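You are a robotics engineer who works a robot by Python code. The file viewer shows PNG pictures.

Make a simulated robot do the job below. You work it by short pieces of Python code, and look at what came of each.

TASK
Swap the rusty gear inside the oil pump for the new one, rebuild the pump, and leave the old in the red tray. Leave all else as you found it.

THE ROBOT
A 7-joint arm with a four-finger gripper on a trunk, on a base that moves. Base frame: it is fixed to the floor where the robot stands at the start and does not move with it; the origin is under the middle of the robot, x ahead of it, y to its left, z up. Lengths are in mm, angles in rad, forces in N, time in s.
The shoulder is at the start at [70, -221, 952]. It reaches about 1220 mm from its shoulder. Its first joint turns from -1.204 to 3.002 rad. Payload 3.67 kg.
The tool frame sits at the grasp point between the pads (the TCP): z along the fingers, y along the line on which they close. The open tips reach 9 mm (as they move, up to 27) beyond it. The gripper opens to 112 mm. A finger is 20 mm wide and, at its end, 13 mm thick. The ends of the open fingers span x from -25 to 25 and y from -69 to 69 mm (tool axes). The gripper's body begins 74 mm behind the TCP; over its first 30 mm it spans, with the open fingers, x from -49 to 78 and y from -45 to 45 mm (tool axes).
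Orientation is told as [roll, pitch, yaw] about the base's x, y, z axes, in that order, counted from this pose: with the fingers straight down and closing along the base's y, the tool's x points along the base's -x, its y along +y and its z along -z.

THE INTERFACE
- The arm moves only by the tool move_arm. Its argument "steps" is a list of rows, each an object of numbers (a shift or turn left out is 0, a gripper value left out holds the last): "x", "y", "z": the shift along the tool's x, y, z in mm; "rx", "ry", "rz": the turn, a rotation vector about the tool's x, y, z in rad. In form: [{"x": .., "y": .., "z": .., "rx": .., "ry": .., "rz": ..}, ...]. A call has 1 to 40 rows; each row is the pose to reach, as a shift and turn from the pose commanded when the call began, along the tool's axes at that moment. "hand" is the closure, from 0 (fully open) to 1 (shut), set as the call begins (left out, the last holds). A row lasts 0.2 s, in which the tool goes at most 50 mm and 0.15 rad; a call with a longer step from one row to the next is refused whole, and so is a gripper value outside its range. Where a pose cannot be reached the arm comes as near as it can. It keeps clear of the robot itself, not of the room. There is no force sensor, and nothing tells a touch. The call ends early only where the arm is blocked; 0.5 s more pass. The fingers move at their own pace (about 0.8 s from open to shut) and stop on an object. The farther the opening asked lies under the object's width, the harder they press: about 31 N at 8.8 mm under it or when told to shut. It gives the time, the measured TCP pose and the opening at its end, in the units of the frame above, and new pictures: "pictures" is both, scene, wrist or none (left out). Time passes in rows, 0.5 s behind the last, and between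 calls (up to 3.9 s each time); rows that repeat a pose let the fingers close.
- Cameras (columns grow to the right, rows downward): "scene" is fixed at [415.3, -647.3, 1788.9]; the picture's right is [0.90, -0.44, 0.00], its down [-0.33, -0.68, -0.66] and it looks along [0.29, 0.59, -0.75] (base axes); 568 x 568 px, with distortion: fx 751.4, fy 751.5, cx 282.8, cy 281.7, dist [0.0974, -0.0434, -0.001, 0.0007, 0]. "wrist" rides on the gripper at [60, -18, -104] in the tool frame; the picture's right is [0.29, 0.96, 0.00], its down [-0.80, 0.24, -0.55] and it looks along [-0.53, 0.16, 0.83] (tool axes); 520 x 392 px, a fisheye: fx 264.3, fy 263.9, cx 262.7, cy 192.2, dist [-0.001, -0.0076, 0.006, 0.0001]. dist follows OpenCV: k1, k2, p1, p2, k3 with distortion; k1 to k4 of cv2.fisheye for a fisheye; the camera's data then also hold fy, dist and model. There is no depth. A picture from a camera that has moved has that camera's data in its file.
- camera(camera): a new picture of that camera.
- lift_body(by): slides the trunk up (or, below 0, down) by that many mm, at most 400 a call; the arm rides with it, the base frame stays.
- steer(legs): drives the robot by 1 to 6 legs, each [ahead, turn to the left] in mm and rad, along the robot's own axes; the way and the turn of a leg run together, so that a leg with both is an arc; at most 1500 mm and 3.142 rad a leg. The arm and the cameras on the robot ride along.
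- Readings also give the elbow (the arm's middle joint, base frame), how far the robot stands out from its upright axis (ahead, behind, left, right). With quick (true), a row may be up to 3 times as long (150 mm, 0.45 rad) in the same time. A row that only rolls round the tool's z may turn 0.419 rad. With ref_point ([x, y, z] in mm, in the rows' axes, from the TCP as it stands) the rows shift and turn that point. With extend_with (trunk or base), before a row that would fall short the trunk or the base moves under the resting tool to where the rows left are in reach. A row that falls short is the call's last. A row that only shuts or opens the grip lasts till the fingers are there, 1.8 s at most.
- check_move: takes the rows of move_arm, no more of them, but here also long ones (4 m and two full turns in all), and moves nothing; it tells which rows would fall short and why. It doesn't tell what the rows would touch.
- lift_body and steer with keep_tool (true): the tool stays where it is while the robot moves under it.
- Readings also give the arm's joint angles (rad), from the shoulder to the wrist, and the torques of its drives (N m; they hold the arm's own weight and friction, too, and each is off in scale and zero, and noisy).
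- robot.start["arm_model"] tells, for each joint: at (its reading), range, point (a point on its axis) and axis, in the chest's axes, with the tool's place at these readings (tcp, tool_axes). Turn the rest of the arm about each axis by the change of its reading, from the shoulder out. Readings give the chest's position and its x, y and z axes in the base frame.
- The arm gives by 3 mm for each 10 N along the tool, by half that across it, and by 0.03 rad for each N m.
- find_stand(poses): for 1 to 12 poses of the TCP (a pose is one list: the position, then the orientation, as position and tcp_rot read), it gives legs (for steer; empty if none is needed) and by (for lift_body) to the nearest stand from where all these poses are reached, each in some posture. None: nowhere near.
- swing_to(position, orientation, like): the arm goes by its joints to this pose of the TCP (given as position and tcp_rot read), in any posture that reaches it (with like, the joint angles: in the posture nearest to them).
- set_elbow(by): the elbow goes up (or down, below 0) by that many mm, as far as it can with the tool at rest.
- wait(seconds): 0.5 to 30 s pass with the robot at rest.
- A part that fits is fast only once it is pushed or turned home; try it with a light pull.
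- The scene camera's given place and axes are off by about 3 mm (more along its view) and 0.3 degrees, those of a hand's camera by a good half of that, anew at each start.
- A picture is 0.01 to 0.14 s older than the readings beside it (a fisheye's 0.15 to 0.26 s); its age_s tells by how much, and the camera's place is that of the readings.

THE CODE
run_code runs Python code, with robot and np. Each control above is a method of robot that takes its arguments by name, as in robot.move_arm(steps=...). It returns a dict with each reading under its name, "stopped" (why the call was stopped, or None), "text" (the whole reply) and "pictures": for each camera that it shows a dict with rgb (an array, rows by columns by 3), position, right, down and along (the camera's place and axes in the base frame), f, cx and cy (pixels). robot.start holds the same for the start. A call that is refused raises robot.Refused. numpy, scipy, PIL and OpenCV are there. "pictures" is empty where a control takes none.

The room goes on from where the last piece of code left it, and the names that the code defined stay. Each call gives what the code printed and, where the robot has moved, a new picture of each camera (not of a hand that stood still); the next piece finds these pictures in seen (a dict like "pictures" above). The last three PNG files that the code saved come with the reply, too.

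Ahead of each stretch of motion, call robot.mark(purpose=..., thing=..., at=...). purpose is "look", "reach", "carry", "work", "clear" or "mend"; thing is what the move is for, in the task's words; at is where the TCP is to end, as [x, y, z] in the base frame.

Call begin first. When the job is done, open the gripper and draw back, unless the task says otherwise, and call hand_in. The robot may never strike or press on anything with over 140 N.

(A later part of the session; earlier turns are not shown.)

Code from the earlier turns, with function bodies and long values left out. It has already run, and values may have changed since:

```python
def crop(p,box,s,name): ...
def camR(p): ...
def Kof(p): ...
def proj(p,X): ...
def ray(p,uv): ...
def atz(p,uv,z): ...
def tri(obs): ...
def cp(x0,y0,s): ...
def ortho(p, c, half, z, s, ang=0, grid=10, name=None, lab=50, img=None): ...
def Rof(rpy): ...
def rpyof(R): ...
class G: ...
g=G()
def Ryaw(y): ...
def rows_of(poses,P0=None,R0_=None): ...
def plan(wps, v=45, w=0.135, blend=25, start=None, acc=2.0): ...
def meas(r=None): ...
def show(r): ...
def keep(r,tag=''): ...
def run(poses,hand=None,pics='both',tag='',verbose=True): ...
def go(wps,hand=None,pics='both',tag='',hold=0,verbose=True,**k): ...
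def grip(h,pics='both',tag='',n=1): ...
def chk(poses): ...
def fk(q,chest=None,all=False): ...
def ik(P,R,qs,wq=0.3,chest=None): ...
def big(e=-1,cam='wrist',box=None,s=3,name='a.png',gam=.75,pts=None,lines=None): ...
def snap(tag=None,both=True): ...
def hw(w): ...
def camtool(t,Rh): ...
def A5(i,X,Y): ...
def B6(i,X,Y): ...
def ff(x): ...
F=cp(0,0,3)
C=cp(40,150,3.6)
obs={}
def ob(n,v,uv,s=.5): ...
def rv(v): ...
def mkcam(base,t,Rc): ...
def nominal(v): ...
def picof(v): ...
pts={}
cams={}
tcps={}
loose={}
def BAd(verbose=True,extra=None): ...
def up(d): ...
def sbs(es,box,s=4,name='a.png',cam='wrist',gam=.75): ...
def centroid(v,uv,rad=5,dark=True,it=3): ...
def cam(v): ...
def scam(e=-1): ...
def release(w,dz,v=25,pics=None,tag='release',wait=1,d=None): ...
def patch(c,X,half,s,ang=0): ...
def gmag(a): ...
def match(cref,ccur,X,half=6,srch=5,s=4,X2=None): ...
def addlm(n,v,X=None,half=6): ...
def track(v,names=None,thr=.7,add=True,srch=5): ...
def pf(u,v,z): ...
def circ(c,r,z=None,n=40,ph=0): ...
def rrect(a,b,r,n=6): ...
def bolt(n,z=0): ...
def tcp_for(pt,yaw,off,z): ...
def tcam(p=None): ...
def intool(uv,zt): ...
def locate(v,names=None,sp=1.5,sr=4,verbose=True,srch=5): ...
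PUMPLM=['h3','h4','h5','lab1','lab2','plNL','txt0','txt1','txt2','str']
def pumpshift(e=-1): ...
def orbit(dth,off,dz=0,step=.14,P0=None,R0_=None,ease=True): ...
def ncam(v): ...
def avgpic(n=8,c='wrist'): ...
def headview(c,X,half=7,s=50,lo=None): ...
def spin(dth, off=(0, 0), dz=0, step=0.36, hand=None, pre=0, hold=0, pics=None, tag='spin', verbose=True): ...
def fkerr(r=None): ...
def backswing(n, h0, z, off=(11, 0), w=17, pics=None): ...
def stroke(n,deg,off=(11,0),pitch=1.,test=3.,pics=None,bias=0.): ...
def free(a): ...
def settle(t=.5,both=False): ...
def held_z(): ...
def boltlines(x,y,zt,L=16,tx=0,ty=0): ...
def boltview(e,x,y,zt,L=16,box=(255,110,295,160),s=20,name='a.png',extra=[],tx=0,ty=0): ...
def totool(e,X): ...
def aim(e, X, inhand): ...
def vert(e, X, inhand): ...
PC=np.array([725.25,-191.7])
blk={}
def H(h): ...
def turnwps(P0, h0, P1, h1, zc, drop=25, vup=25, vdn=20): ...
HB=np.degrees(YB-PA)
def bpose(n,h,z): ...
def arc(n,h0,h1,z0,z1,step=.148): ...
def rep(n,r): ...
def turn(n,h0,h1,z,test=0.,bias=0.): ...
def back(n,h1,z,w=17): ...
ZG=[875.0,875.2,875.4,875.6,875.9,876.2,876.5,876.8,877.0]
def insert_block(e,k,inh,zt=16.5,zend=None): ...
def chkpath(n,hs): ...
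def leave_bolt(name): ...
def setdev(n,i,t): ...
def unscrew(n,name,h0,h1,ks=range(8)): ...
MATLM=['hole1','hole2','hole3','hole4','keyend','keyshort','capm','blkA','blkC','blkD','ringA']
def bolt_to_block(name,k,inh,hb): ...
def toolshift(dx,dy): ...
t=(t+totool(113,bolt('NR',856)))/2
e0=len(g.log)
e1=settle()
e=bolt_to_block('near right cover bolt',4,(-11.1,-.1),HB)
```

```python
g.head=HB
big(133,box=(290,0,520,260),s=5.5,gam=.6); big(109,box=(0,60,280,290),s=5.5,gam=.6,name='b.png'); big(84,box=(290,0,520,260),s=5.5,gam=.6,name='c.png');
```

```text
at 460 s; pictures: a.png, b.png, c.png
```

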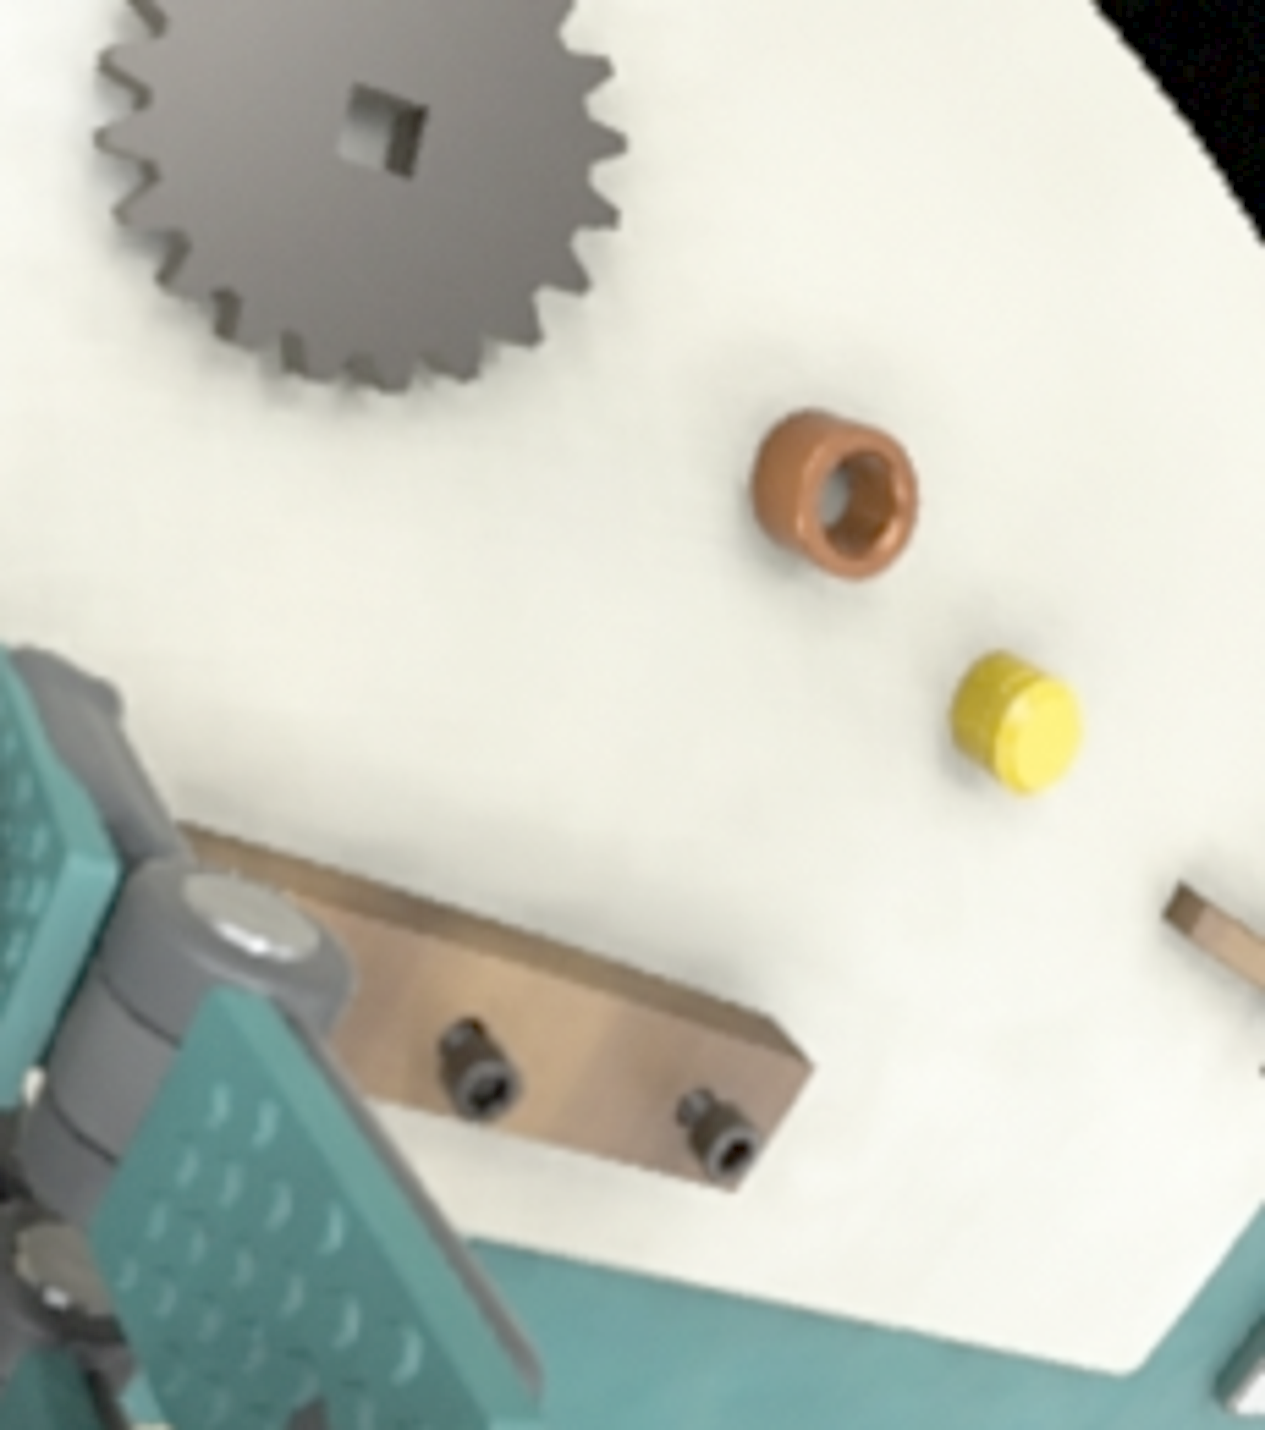

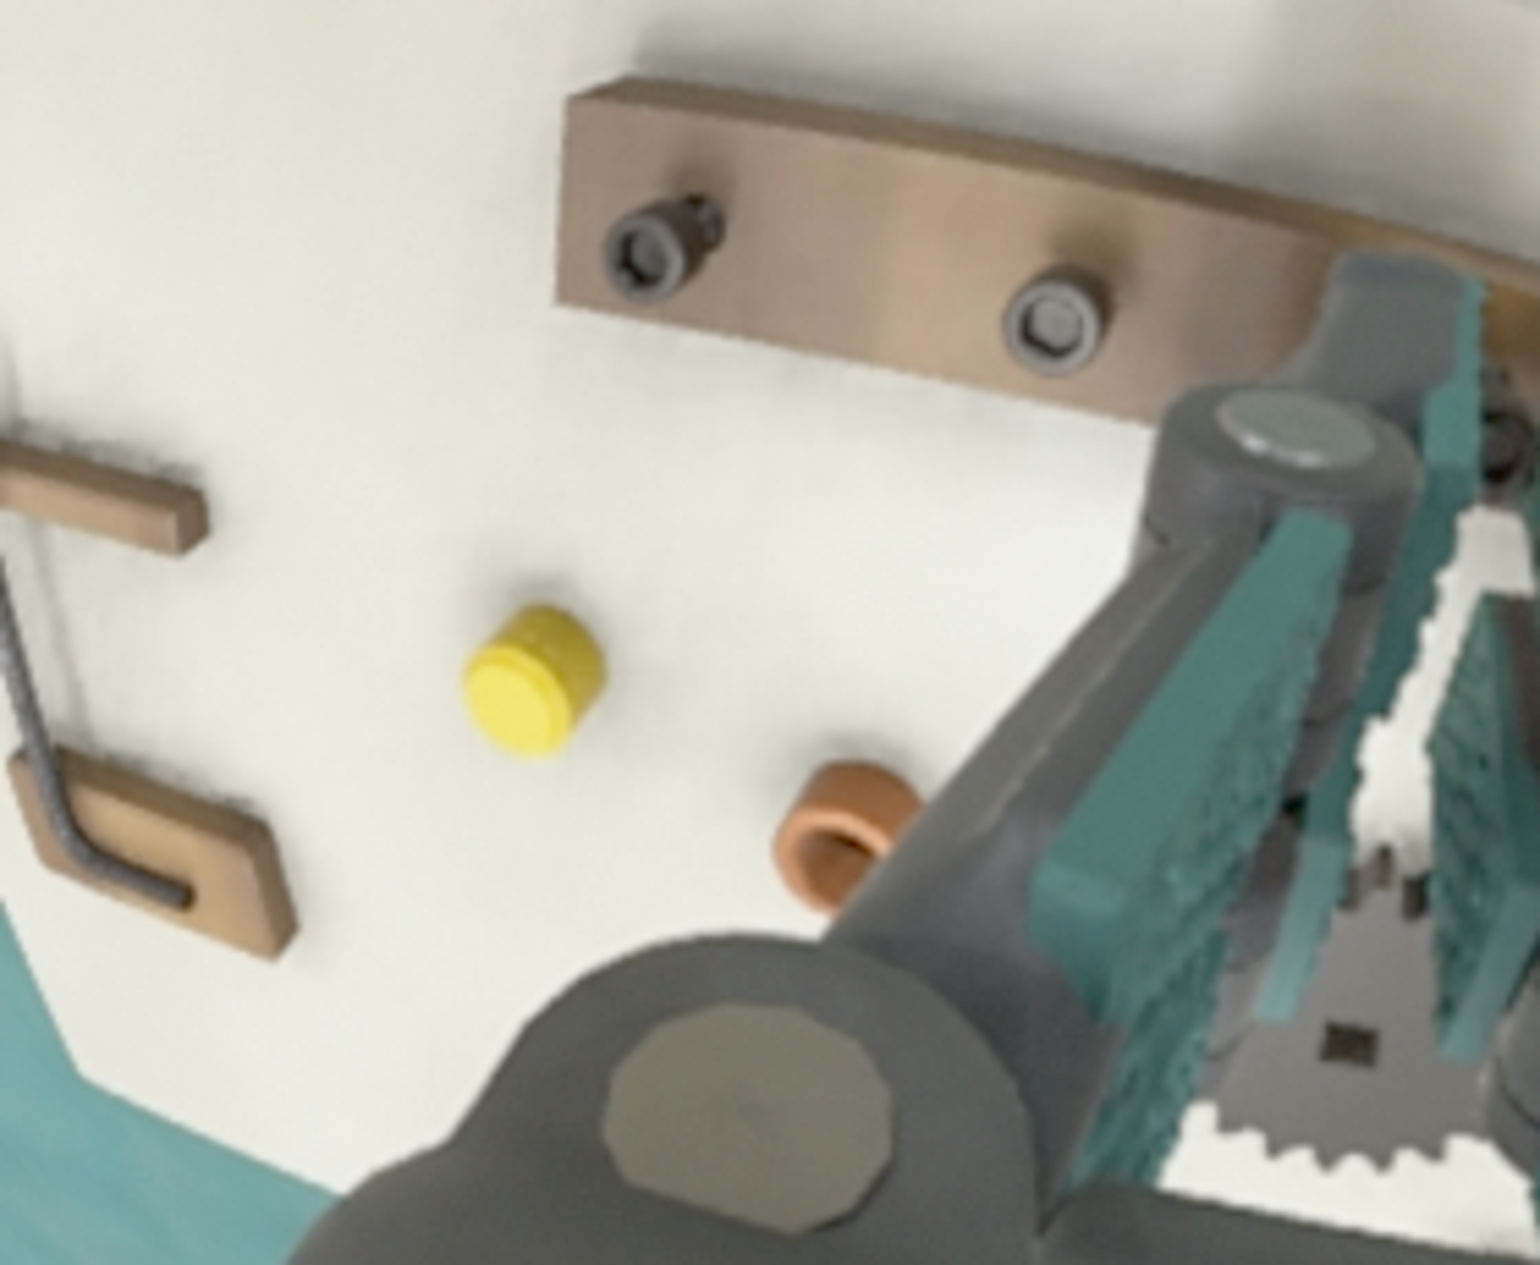

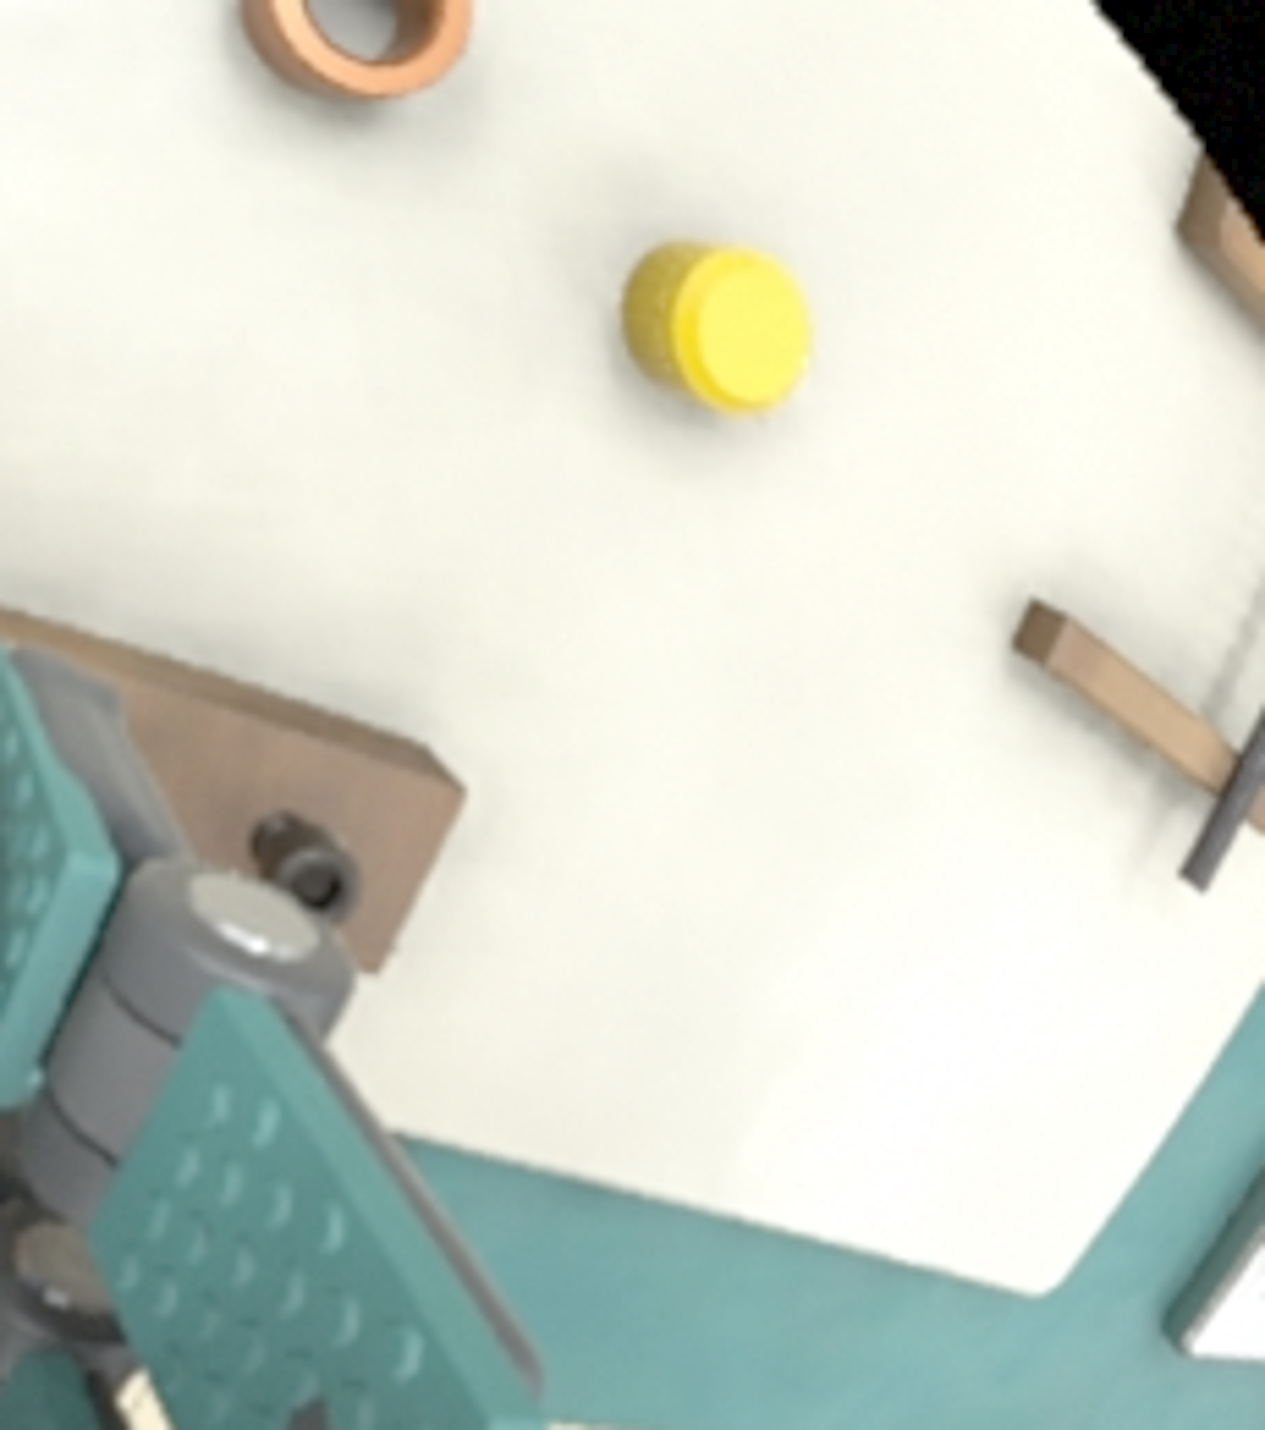

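```python
A=cp(290,0,5.5); B=cp(0,60,5.5)
obs['sprm']=[o for o in obs['sprm'] if o[0]!='s']; ob('sprm',133,A(383,132),.3); ob('sprm',109,B(1349,1044),.3)
obs['capm']=[o for o in obs['capm'] if o[0] in(14,8)]; ob('capm',133,A(1041,741),.4); ob('capm',109,B(511,709),.4); ob('capm',84,A(751,332),.4)
ob('hd1',133,A(731,1155),.3); ob('hd1',109,B(643,259),.3); ob('hd1',84,A(322,884),.3)
ob('hd2',133,A(487,1091),.3); ob('hd2',109,B(1053,325),.3)
ob('blkB',133,A(815,1067),.3); ob('blkB',109,B(556,301),.3); ob('blkB',84,A(467,793),.3); ob('blkB',5,F(929,156),.4)
obs['blkA']=[o for o in obs['blkA'] if o[0]!='s']; ob('blkA',133,A(735,1192),.3); ob('blkA',109,B(568,97),.3); ob('blkA',84,A(378,973),.3)
ob('matNR',133,A(1133,1375),.5); ob('matNR',84,A(1048,1297),.5)
ob('spcm',133,A(858,503),.4); ob('spcm',109,B(845,858),.8); ob('spcm',19,cp(130,20,4)(541,567),.6)
ob('matNL',133,(24.5,143.5),.7); ob('matNL',109,(517.5,174.5),.7); ob('matNL','s',C(33,263),.7)
loose[133]=3; BAd(False)
for n in('sprm','capm','hd1','hd2','blkA','blkB','spcm','matNR','matNL','hole4'): print(n,pts[n],' '.join('%s:%.1f'%(v,np.linalg.norm(proj(cams[v],pts[n])-uv)) for v,uv,_ in obs[n]))
print(tcps[133][0]-nominal(133)[0],totool(133,pts['hole4']),g.the)
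boltview(133,-11.1,-.1,17,box=(240,140,280,190),extra=[totool(133,circ(pts['hole4'],3.3))])
```

```text
sprm [655.1  259.41 802.37] 14:0.4 133:0.2 109:0.1
capm [660.07 134.74 805.7 ] 14:0.2 8:0.2 133:0.5 109:0.4 84:0.2
hd1 [586.03 142.96 817.49] 133:0.6 109:0.1 84:0.4
hd2 [573.84 184.53 816.93] 133:0.2 109:0.1
blkA [578.49 123.47 806.31] 5:1.3 133:0.3 109:0.3 84:0.1
blkB [601.21 128.36 805.19] 133:0.1 109:0.9 84:0.7 5:0.8
spcm [660.64 185.91 803.95] 133:0.6 109:1.4 19:0.6
matNR [599.98 -63.37 792.29] 1:0.2 0:1.0 s:1.5 3:0.9 27:1.3 50:0.1 133:0.2 84:0.2
matNL [462.53 456.16 790.68] 133:0.2 109:0.2 s:0.7
hole4 [553.05 265.03 806.81] 5:0.1 s:0.1 8:0.2 13:0.0 14:0.2 19:0.1 50:0.0 51:0.1 53:0.2 78:0.1 84:0.1 107:0.2 109:0.0
[ 1.2   1.04 -0.91] [-12.12   0.75  42.25] [  58.01  -18.41 -104.34]
at 460 s; pictures: a.png
```

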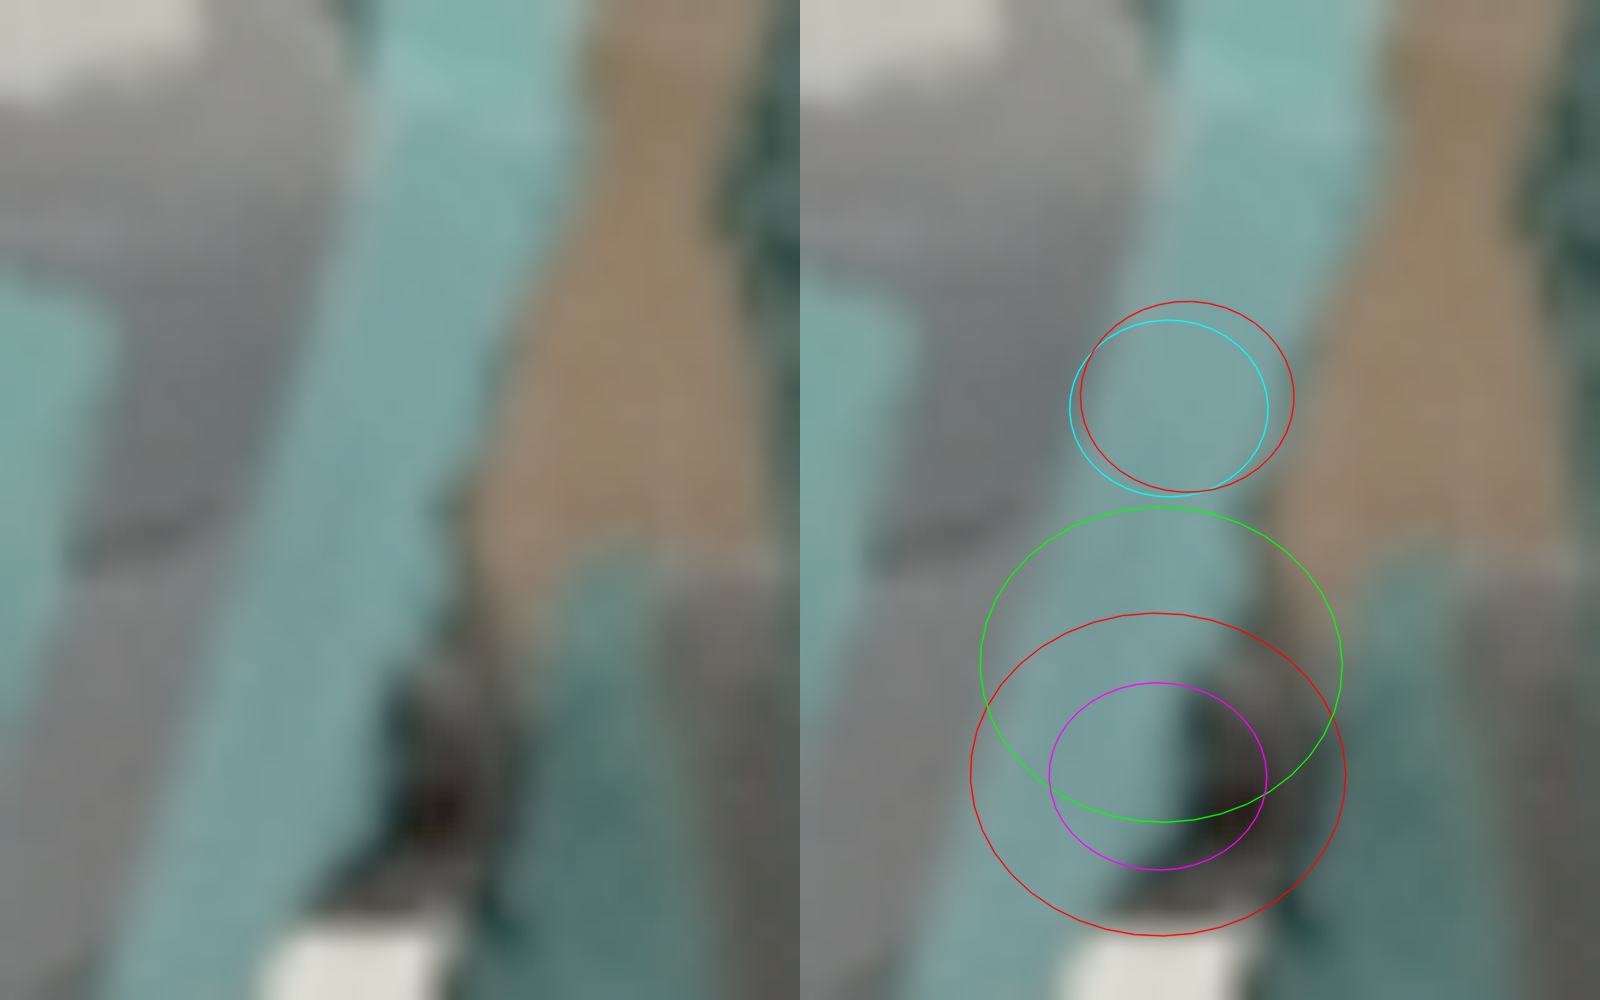

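```python
for n,hf in(('sprm',7),('hd1',5),('hd2',5),('spcm',10),('capm',9),('blkB',4),('matNL',8)): addlm(n,133,half=hf)
M4=['sprm','hd1','hd2','spcm','capm','blkB','matNL']
xy=toolshift(-.9,.6)
go([([*xy,847.5],None,1.5),([*xy,841.5],None,3)],pics=None,acc=1,tag='bolt4 in'); e=settle(); d=locate(e,M4,sr=6,sp=3); print(totool(e,pts['hole4']))
boltview(e,-10.8,-.1,17,box=(240,140,280,190),extra=[totool(e,circ(pts['hole4'],3.3))])
```

```text
[134] bolt4 in t 461.2 P [564.5 265.8 841.5] err [ 1.88 -0.97  0.  ] rerr(mrad) [0.   0.   0.97] w 9.5 stop None 
   q [2.222, -0.035, 1.152, 1.735, -0.927, -1.119, -1.904] tau [42.58, 9.77, 12.8, -10.98, -0.02, 0.14, 0.26] chest z 951.0
loc 135 d [ 1.46 -0.32 -0.96  1.49 -4.28 -3.35] n 7 res 0.74
[-11.15  -1.25  33.7 ]
at 462 s; pictures: scene, wrist, a.png
```

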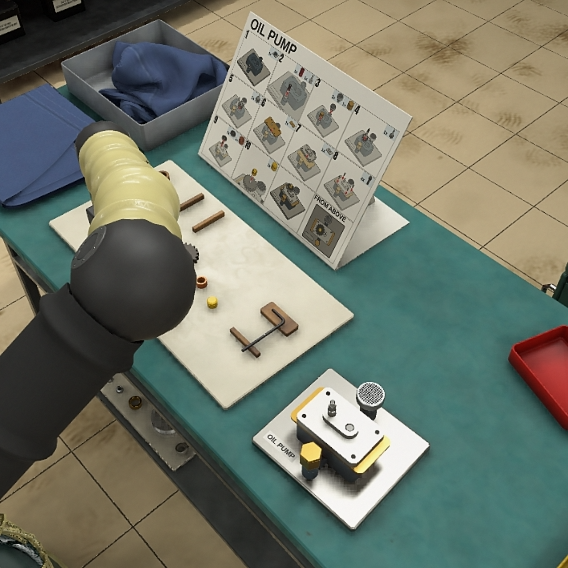

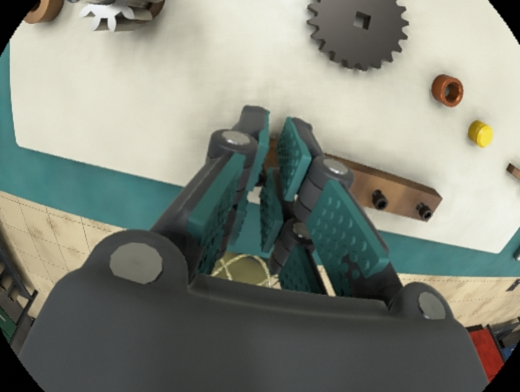

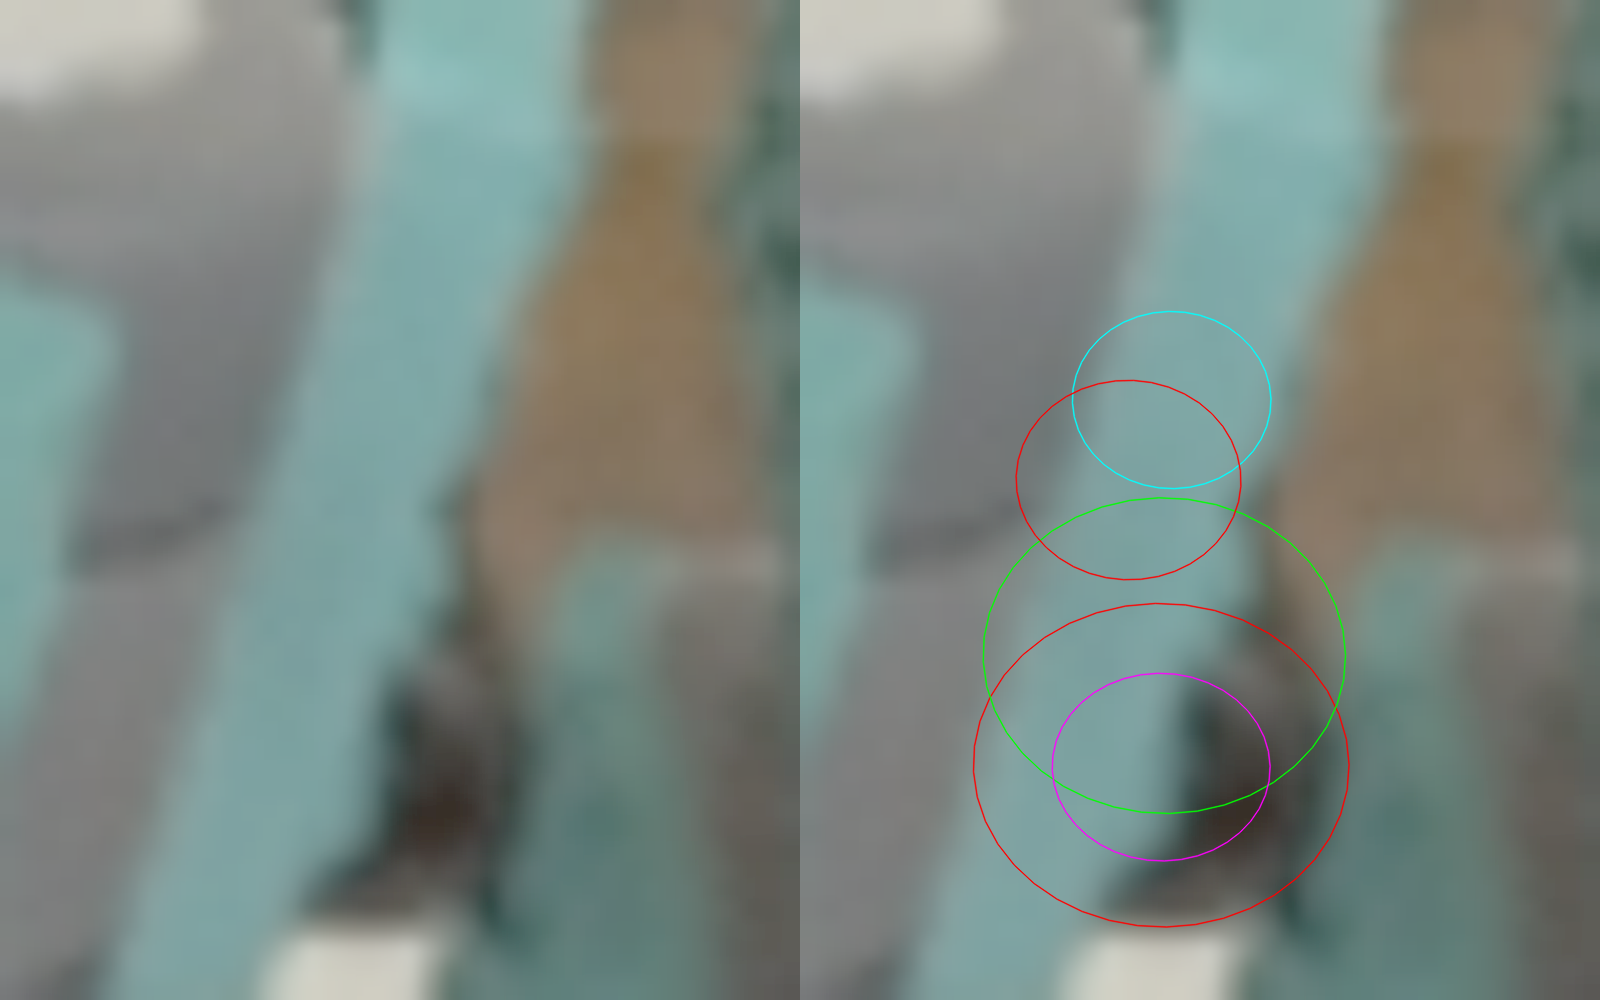

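```python
xy=toolshift(0,-.5); go([([*xy,836.3],None,3)],pics=None,acc=1,tag='bolt4 home'); blk[4]=(g.P.copy(),g.R.copy())
leave_bolt('near right cover bolt'); g.used.add('hole4'); big(box=(200,60,480,240),s=4,gam=.6,name='b.png')
P=np.r_[PC-[.4,.6],922]
robot.mark(purpose='reach',thing='cover of the oil pump',at=[P[0],P[1],876.5])
r=go(turnwps(g.P,g.head,P,90,(905,955)),hand=hw(44),tag='over cover',pics=None,w=.145); e=settle(both=True); g.head=90
big(s=3,gam=.7); locate(e,PUMPLM+['idler']); print(totool(e,pf(0,0,860)))
```

```text
[136] bolt4 home t 462.7 P [563.1 266.8 835.6] err [ 0.59 -0.46 -0.7 ] rerr(mrad) [-1.94 -0.47  0.97] w 9.5 stop None 
   q [2.217, -0.04, 1.145, 1.737, -0.93, -1.11, -1.901] tau [43.61, 10.94, 12.81, -10.27, 0.03, 0.25, 0.34] chest z 951.0
[138] over cover t 468.6 P [ 726.3 -191.9  922.1] err [1.45 0.4  0.1 ] rerr(mrad) [-1.88 -0.69 -1.97] w 43.9 stop None 
   q [2.503, 0.538, 0.637, 1.787, -0.834, -1.187, -1.206] tau [42.85, -12.84, 12.4, -12.38, -0.01, 0.02, 0.27] chest z 950.8
loc 139 d [ 0.66  1.6   0.09  0.47 -0.27  0.11] n 1 res 0.07
[ 0.71  0.47 62.09]
at 469 s; pictures: scene, wrist, b.png, a.png
```

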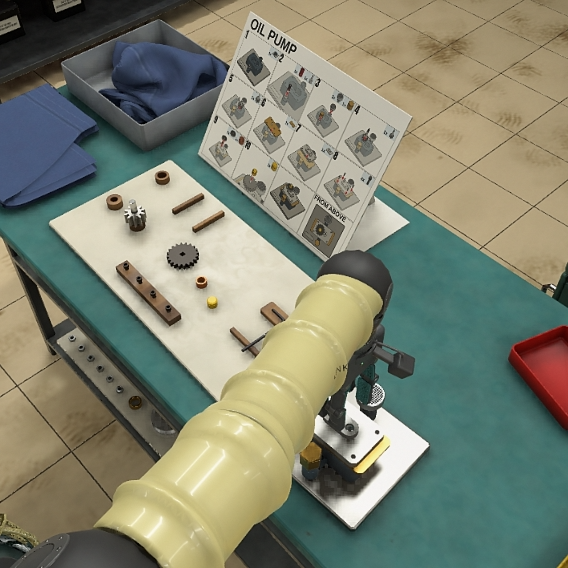

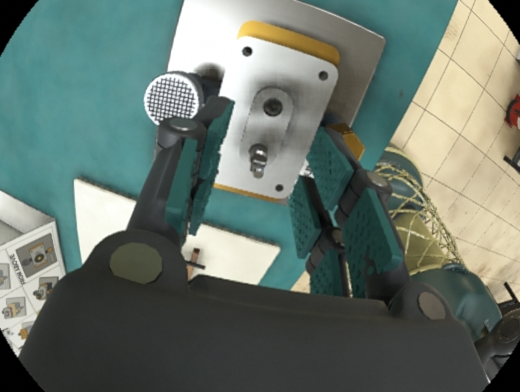

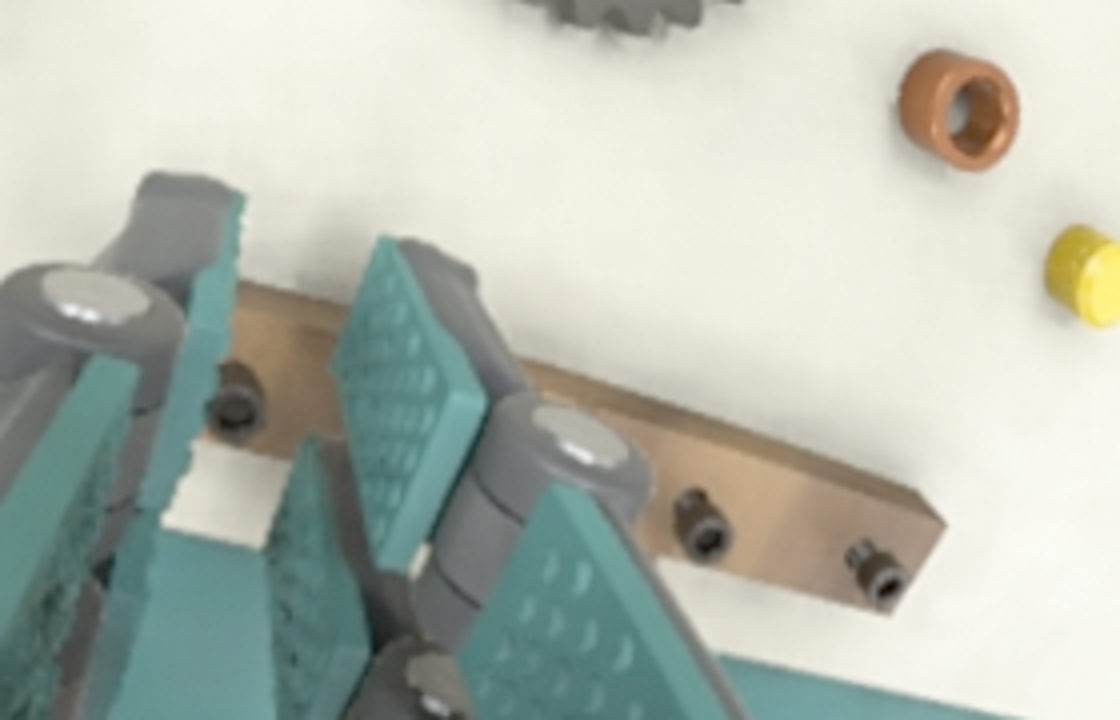

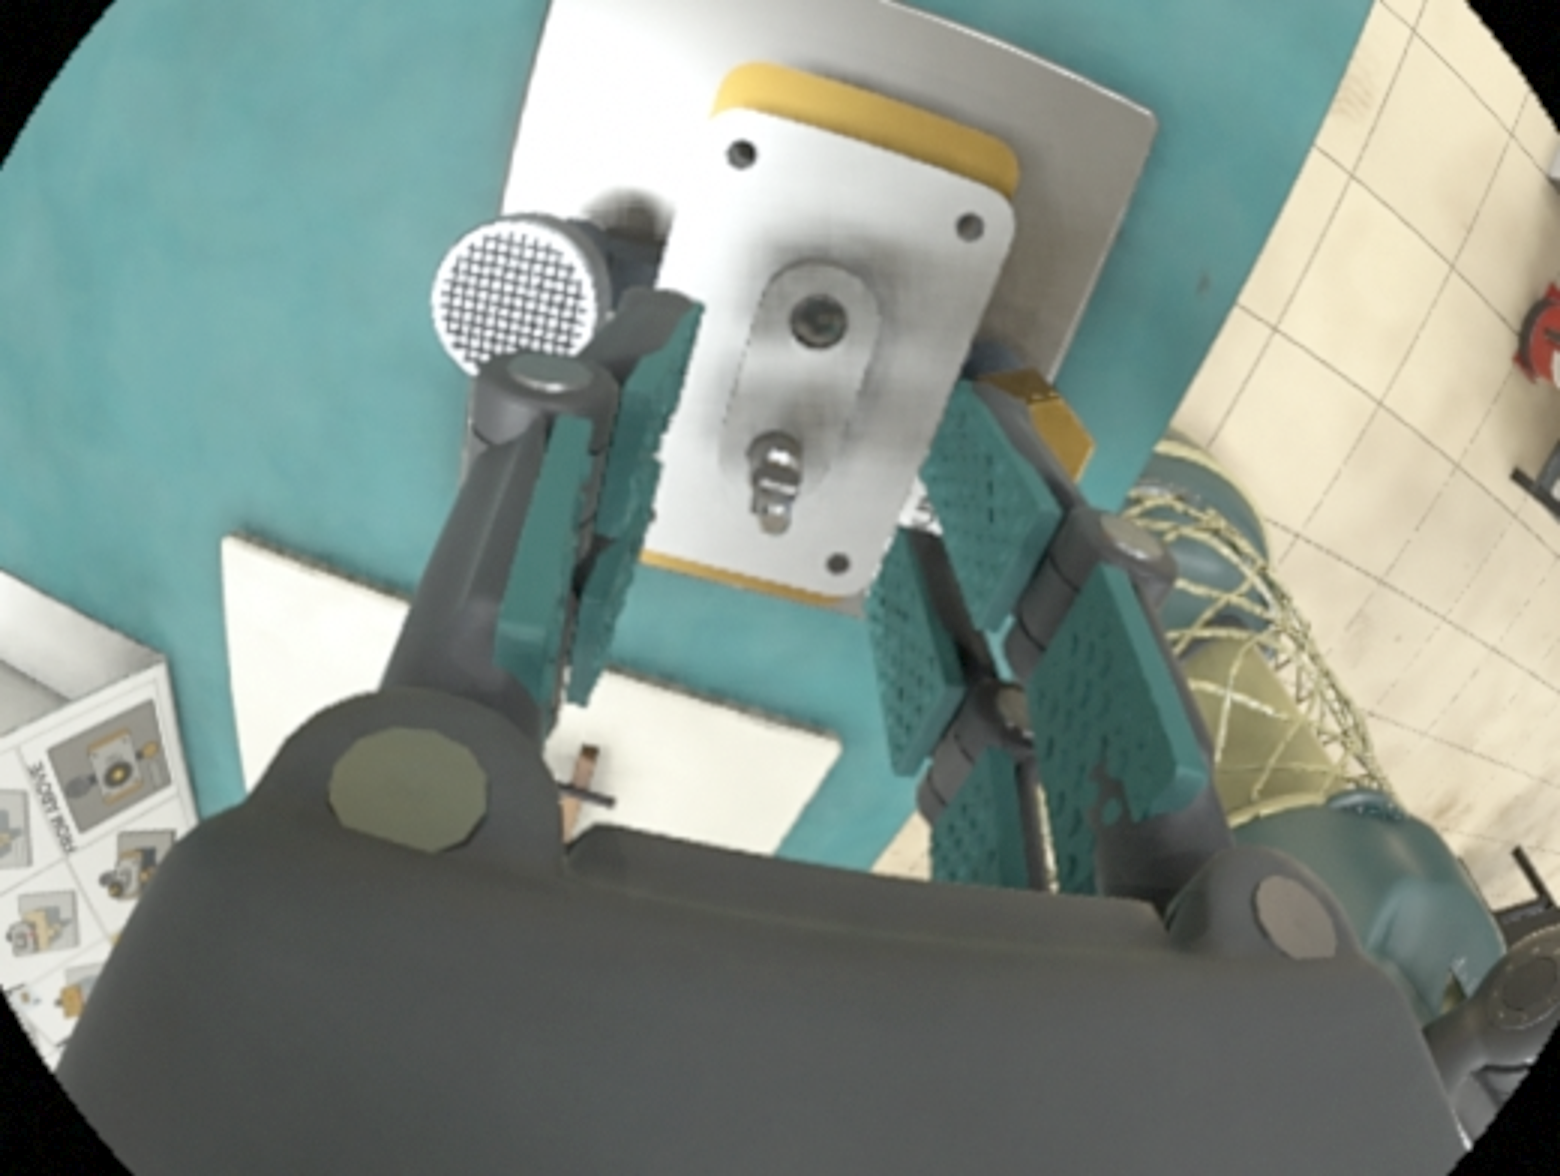

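```python
for n,uv in(('hFR',(741,154)),('hNR',(969,227)),('hNL',(838,564))): print(n,atz(cam(139),centroid(139,F(*uv),6.5),850.5),bolt(n[1:]))
xy=toolshift(.3,.3)
go([([*xy,890],None,15),([*xy,876.5],None,6)],pics=None,tag='at cover'); e0=settle(); 
grip(1,pics=None,tag='cover gripped',n=2); snap(both=False); e1=len(g.log)-1; covP=g.P.copy()
robot.mark(purpose='carry',thing='cover of the oil pump',at=[765,200,818])
go([(up(5),None,2)],pics=None,tag='cover pull',acc=1); e=settle(); show(g.last)
sbs([e0,e1,e],(170,0,400,260),s=2.7)
```

```text
hFR [ 765.44 -226.16  850.5 ] [ 765.62 -225.79    0.  ]
hNR [ 716.64 -244.34  850.5 ] [ 716.87 -243.87    0.  ]
hNL [ 684.58 -157.78  850.5 ] [ 684.88 -157.61    0.  ]
[140] at cover t 470.8 P [ 725.6 -192.7  877.6] err [ 0.93 -0.01  1.1 ] rerr(mrad) [-1.88 -0.7   0.03] w 43.9 stop None 
   q [2.459, 0.541, 0.62, 1.82, -0.88, -1.121, -1.178] tau [43.46, -10.42, 11.9, -11.02, 0.1, 0.22, 0.15] chest z 951.2
[142] cover gripped t 472.1 P [ 725.6 -192.7  877.4] err [ 0.93 -0.01  0.9 ] rerr(mrad) [-1.88 -0.7   0.03] w 25.8 stop None 
   q [2.459, 0.541, 0.62, 1.82, -0.88, -1.121, -1.18] tau [42.37, -10.63, 12.26, -11.87, -0.04, 0.03, 0.17] chest z 951.2
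[143] cover pull t 473.2 P [ 726.2 -192.5  881.1] err [ 1.53  0.19 -0.4 ] rerr(mrad) [-2.57  1.18 -1.97] w 25.8 stop None 
   q [2.463, 0.541, 0.621, 1.817, -0.876, -1.126, -1.182] tau [47.17, -11.98, 14.09, -12.33, -0.23, 0.08, 0.1] chest z 951.2
t 473.7 P [ 726.3 -192.5  881.2] err [ 1.63  0.19 -0.3 ] rerr(mrad) [-2.57  1.18 -1.97] w 25.8 stop None 
   q [2.463, 0.541, 0.621, 1.817, -0.876, -1.126, -1.182] tau [45.42, -11.88, 13.48, -12.33, 0.14, 0.05, 0.22] chest z 951.2
at 474 s; pictures: scene, wrist, a.png
```

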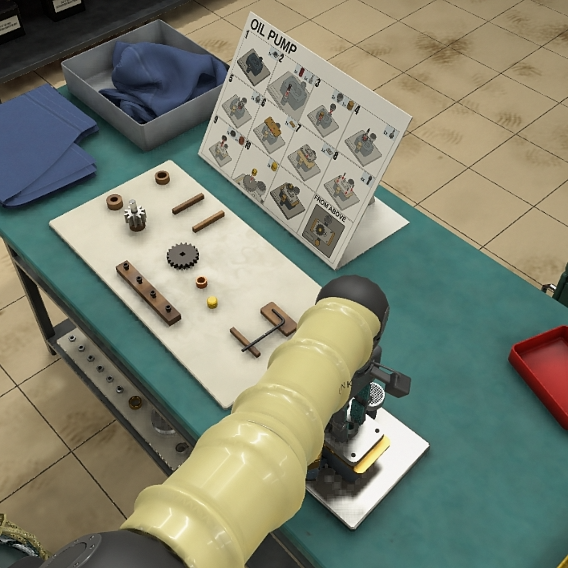

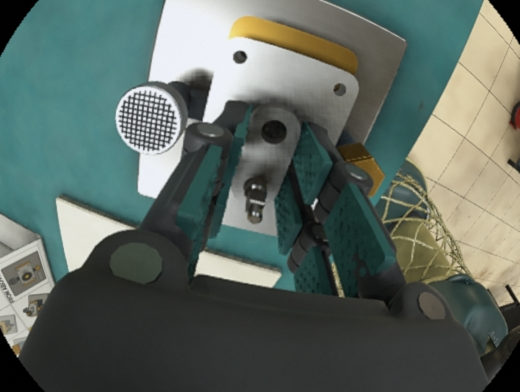

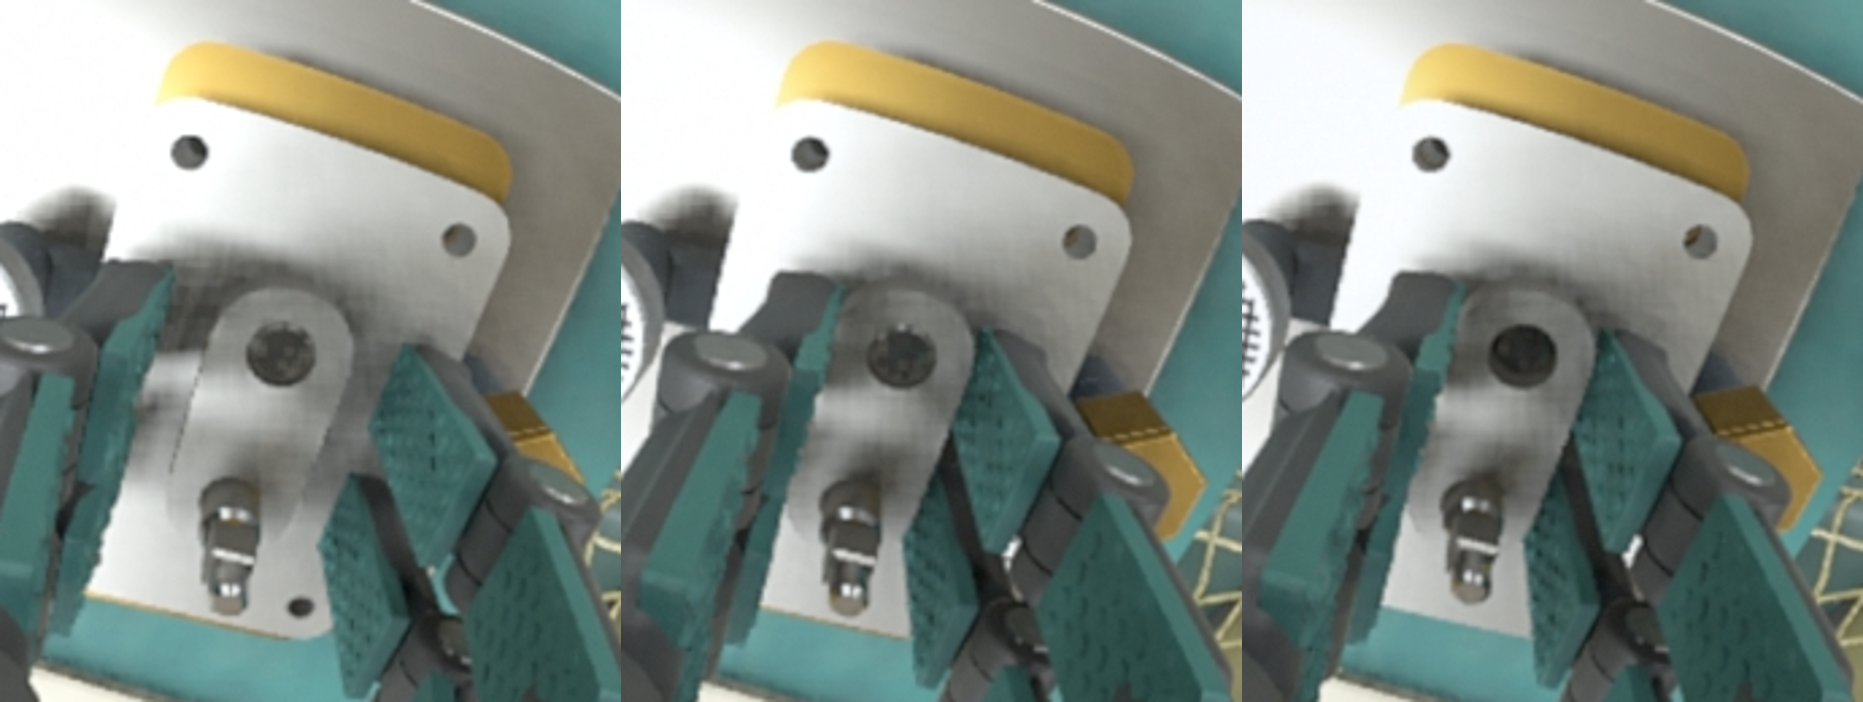

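```python
go([(covP+[0,0,30],None,6),(covP+[0,0,60],None,12)],pics=None,tag='cover up'); e=settle(both=True); show(g.last); covRef=e
big(s=3,gam=.7); big(cam='scene',box=(270,360,450,520),s=6,name='b.png');
```

```text
[145] cover up t 475.9 P [ 725.2 -194.2  936.5] err [ 0.53 -1.51  0.  ] rerr(mrad) [-1.88 -0.7   0.03] w 25.8 stop None 
   q [2.519, 0.539, 0.641, 1.778, -0.822, -1.206, -1.215] tau [44.43, -12.12, 13.2, -13.35, 0.2, 0.18, 0.17] chest z 951.2
t 476.4 P [ 725.1 -194.2  936.5] err [ 0.43 -1.51  0.  ] rerr(mrad) [-1.88 -0.7   0.03] w 25.8 stop None 
   q [2.519, 0.539, 0.641, 1.777, -0.822, -1.206, -1.215] tau [44.55, -12.09, 12.8, -13.28, 0.19, 0.15, 0.08] chest z 951.2
at 476 s; pictures: scene, wrist, a.png, b.png
```

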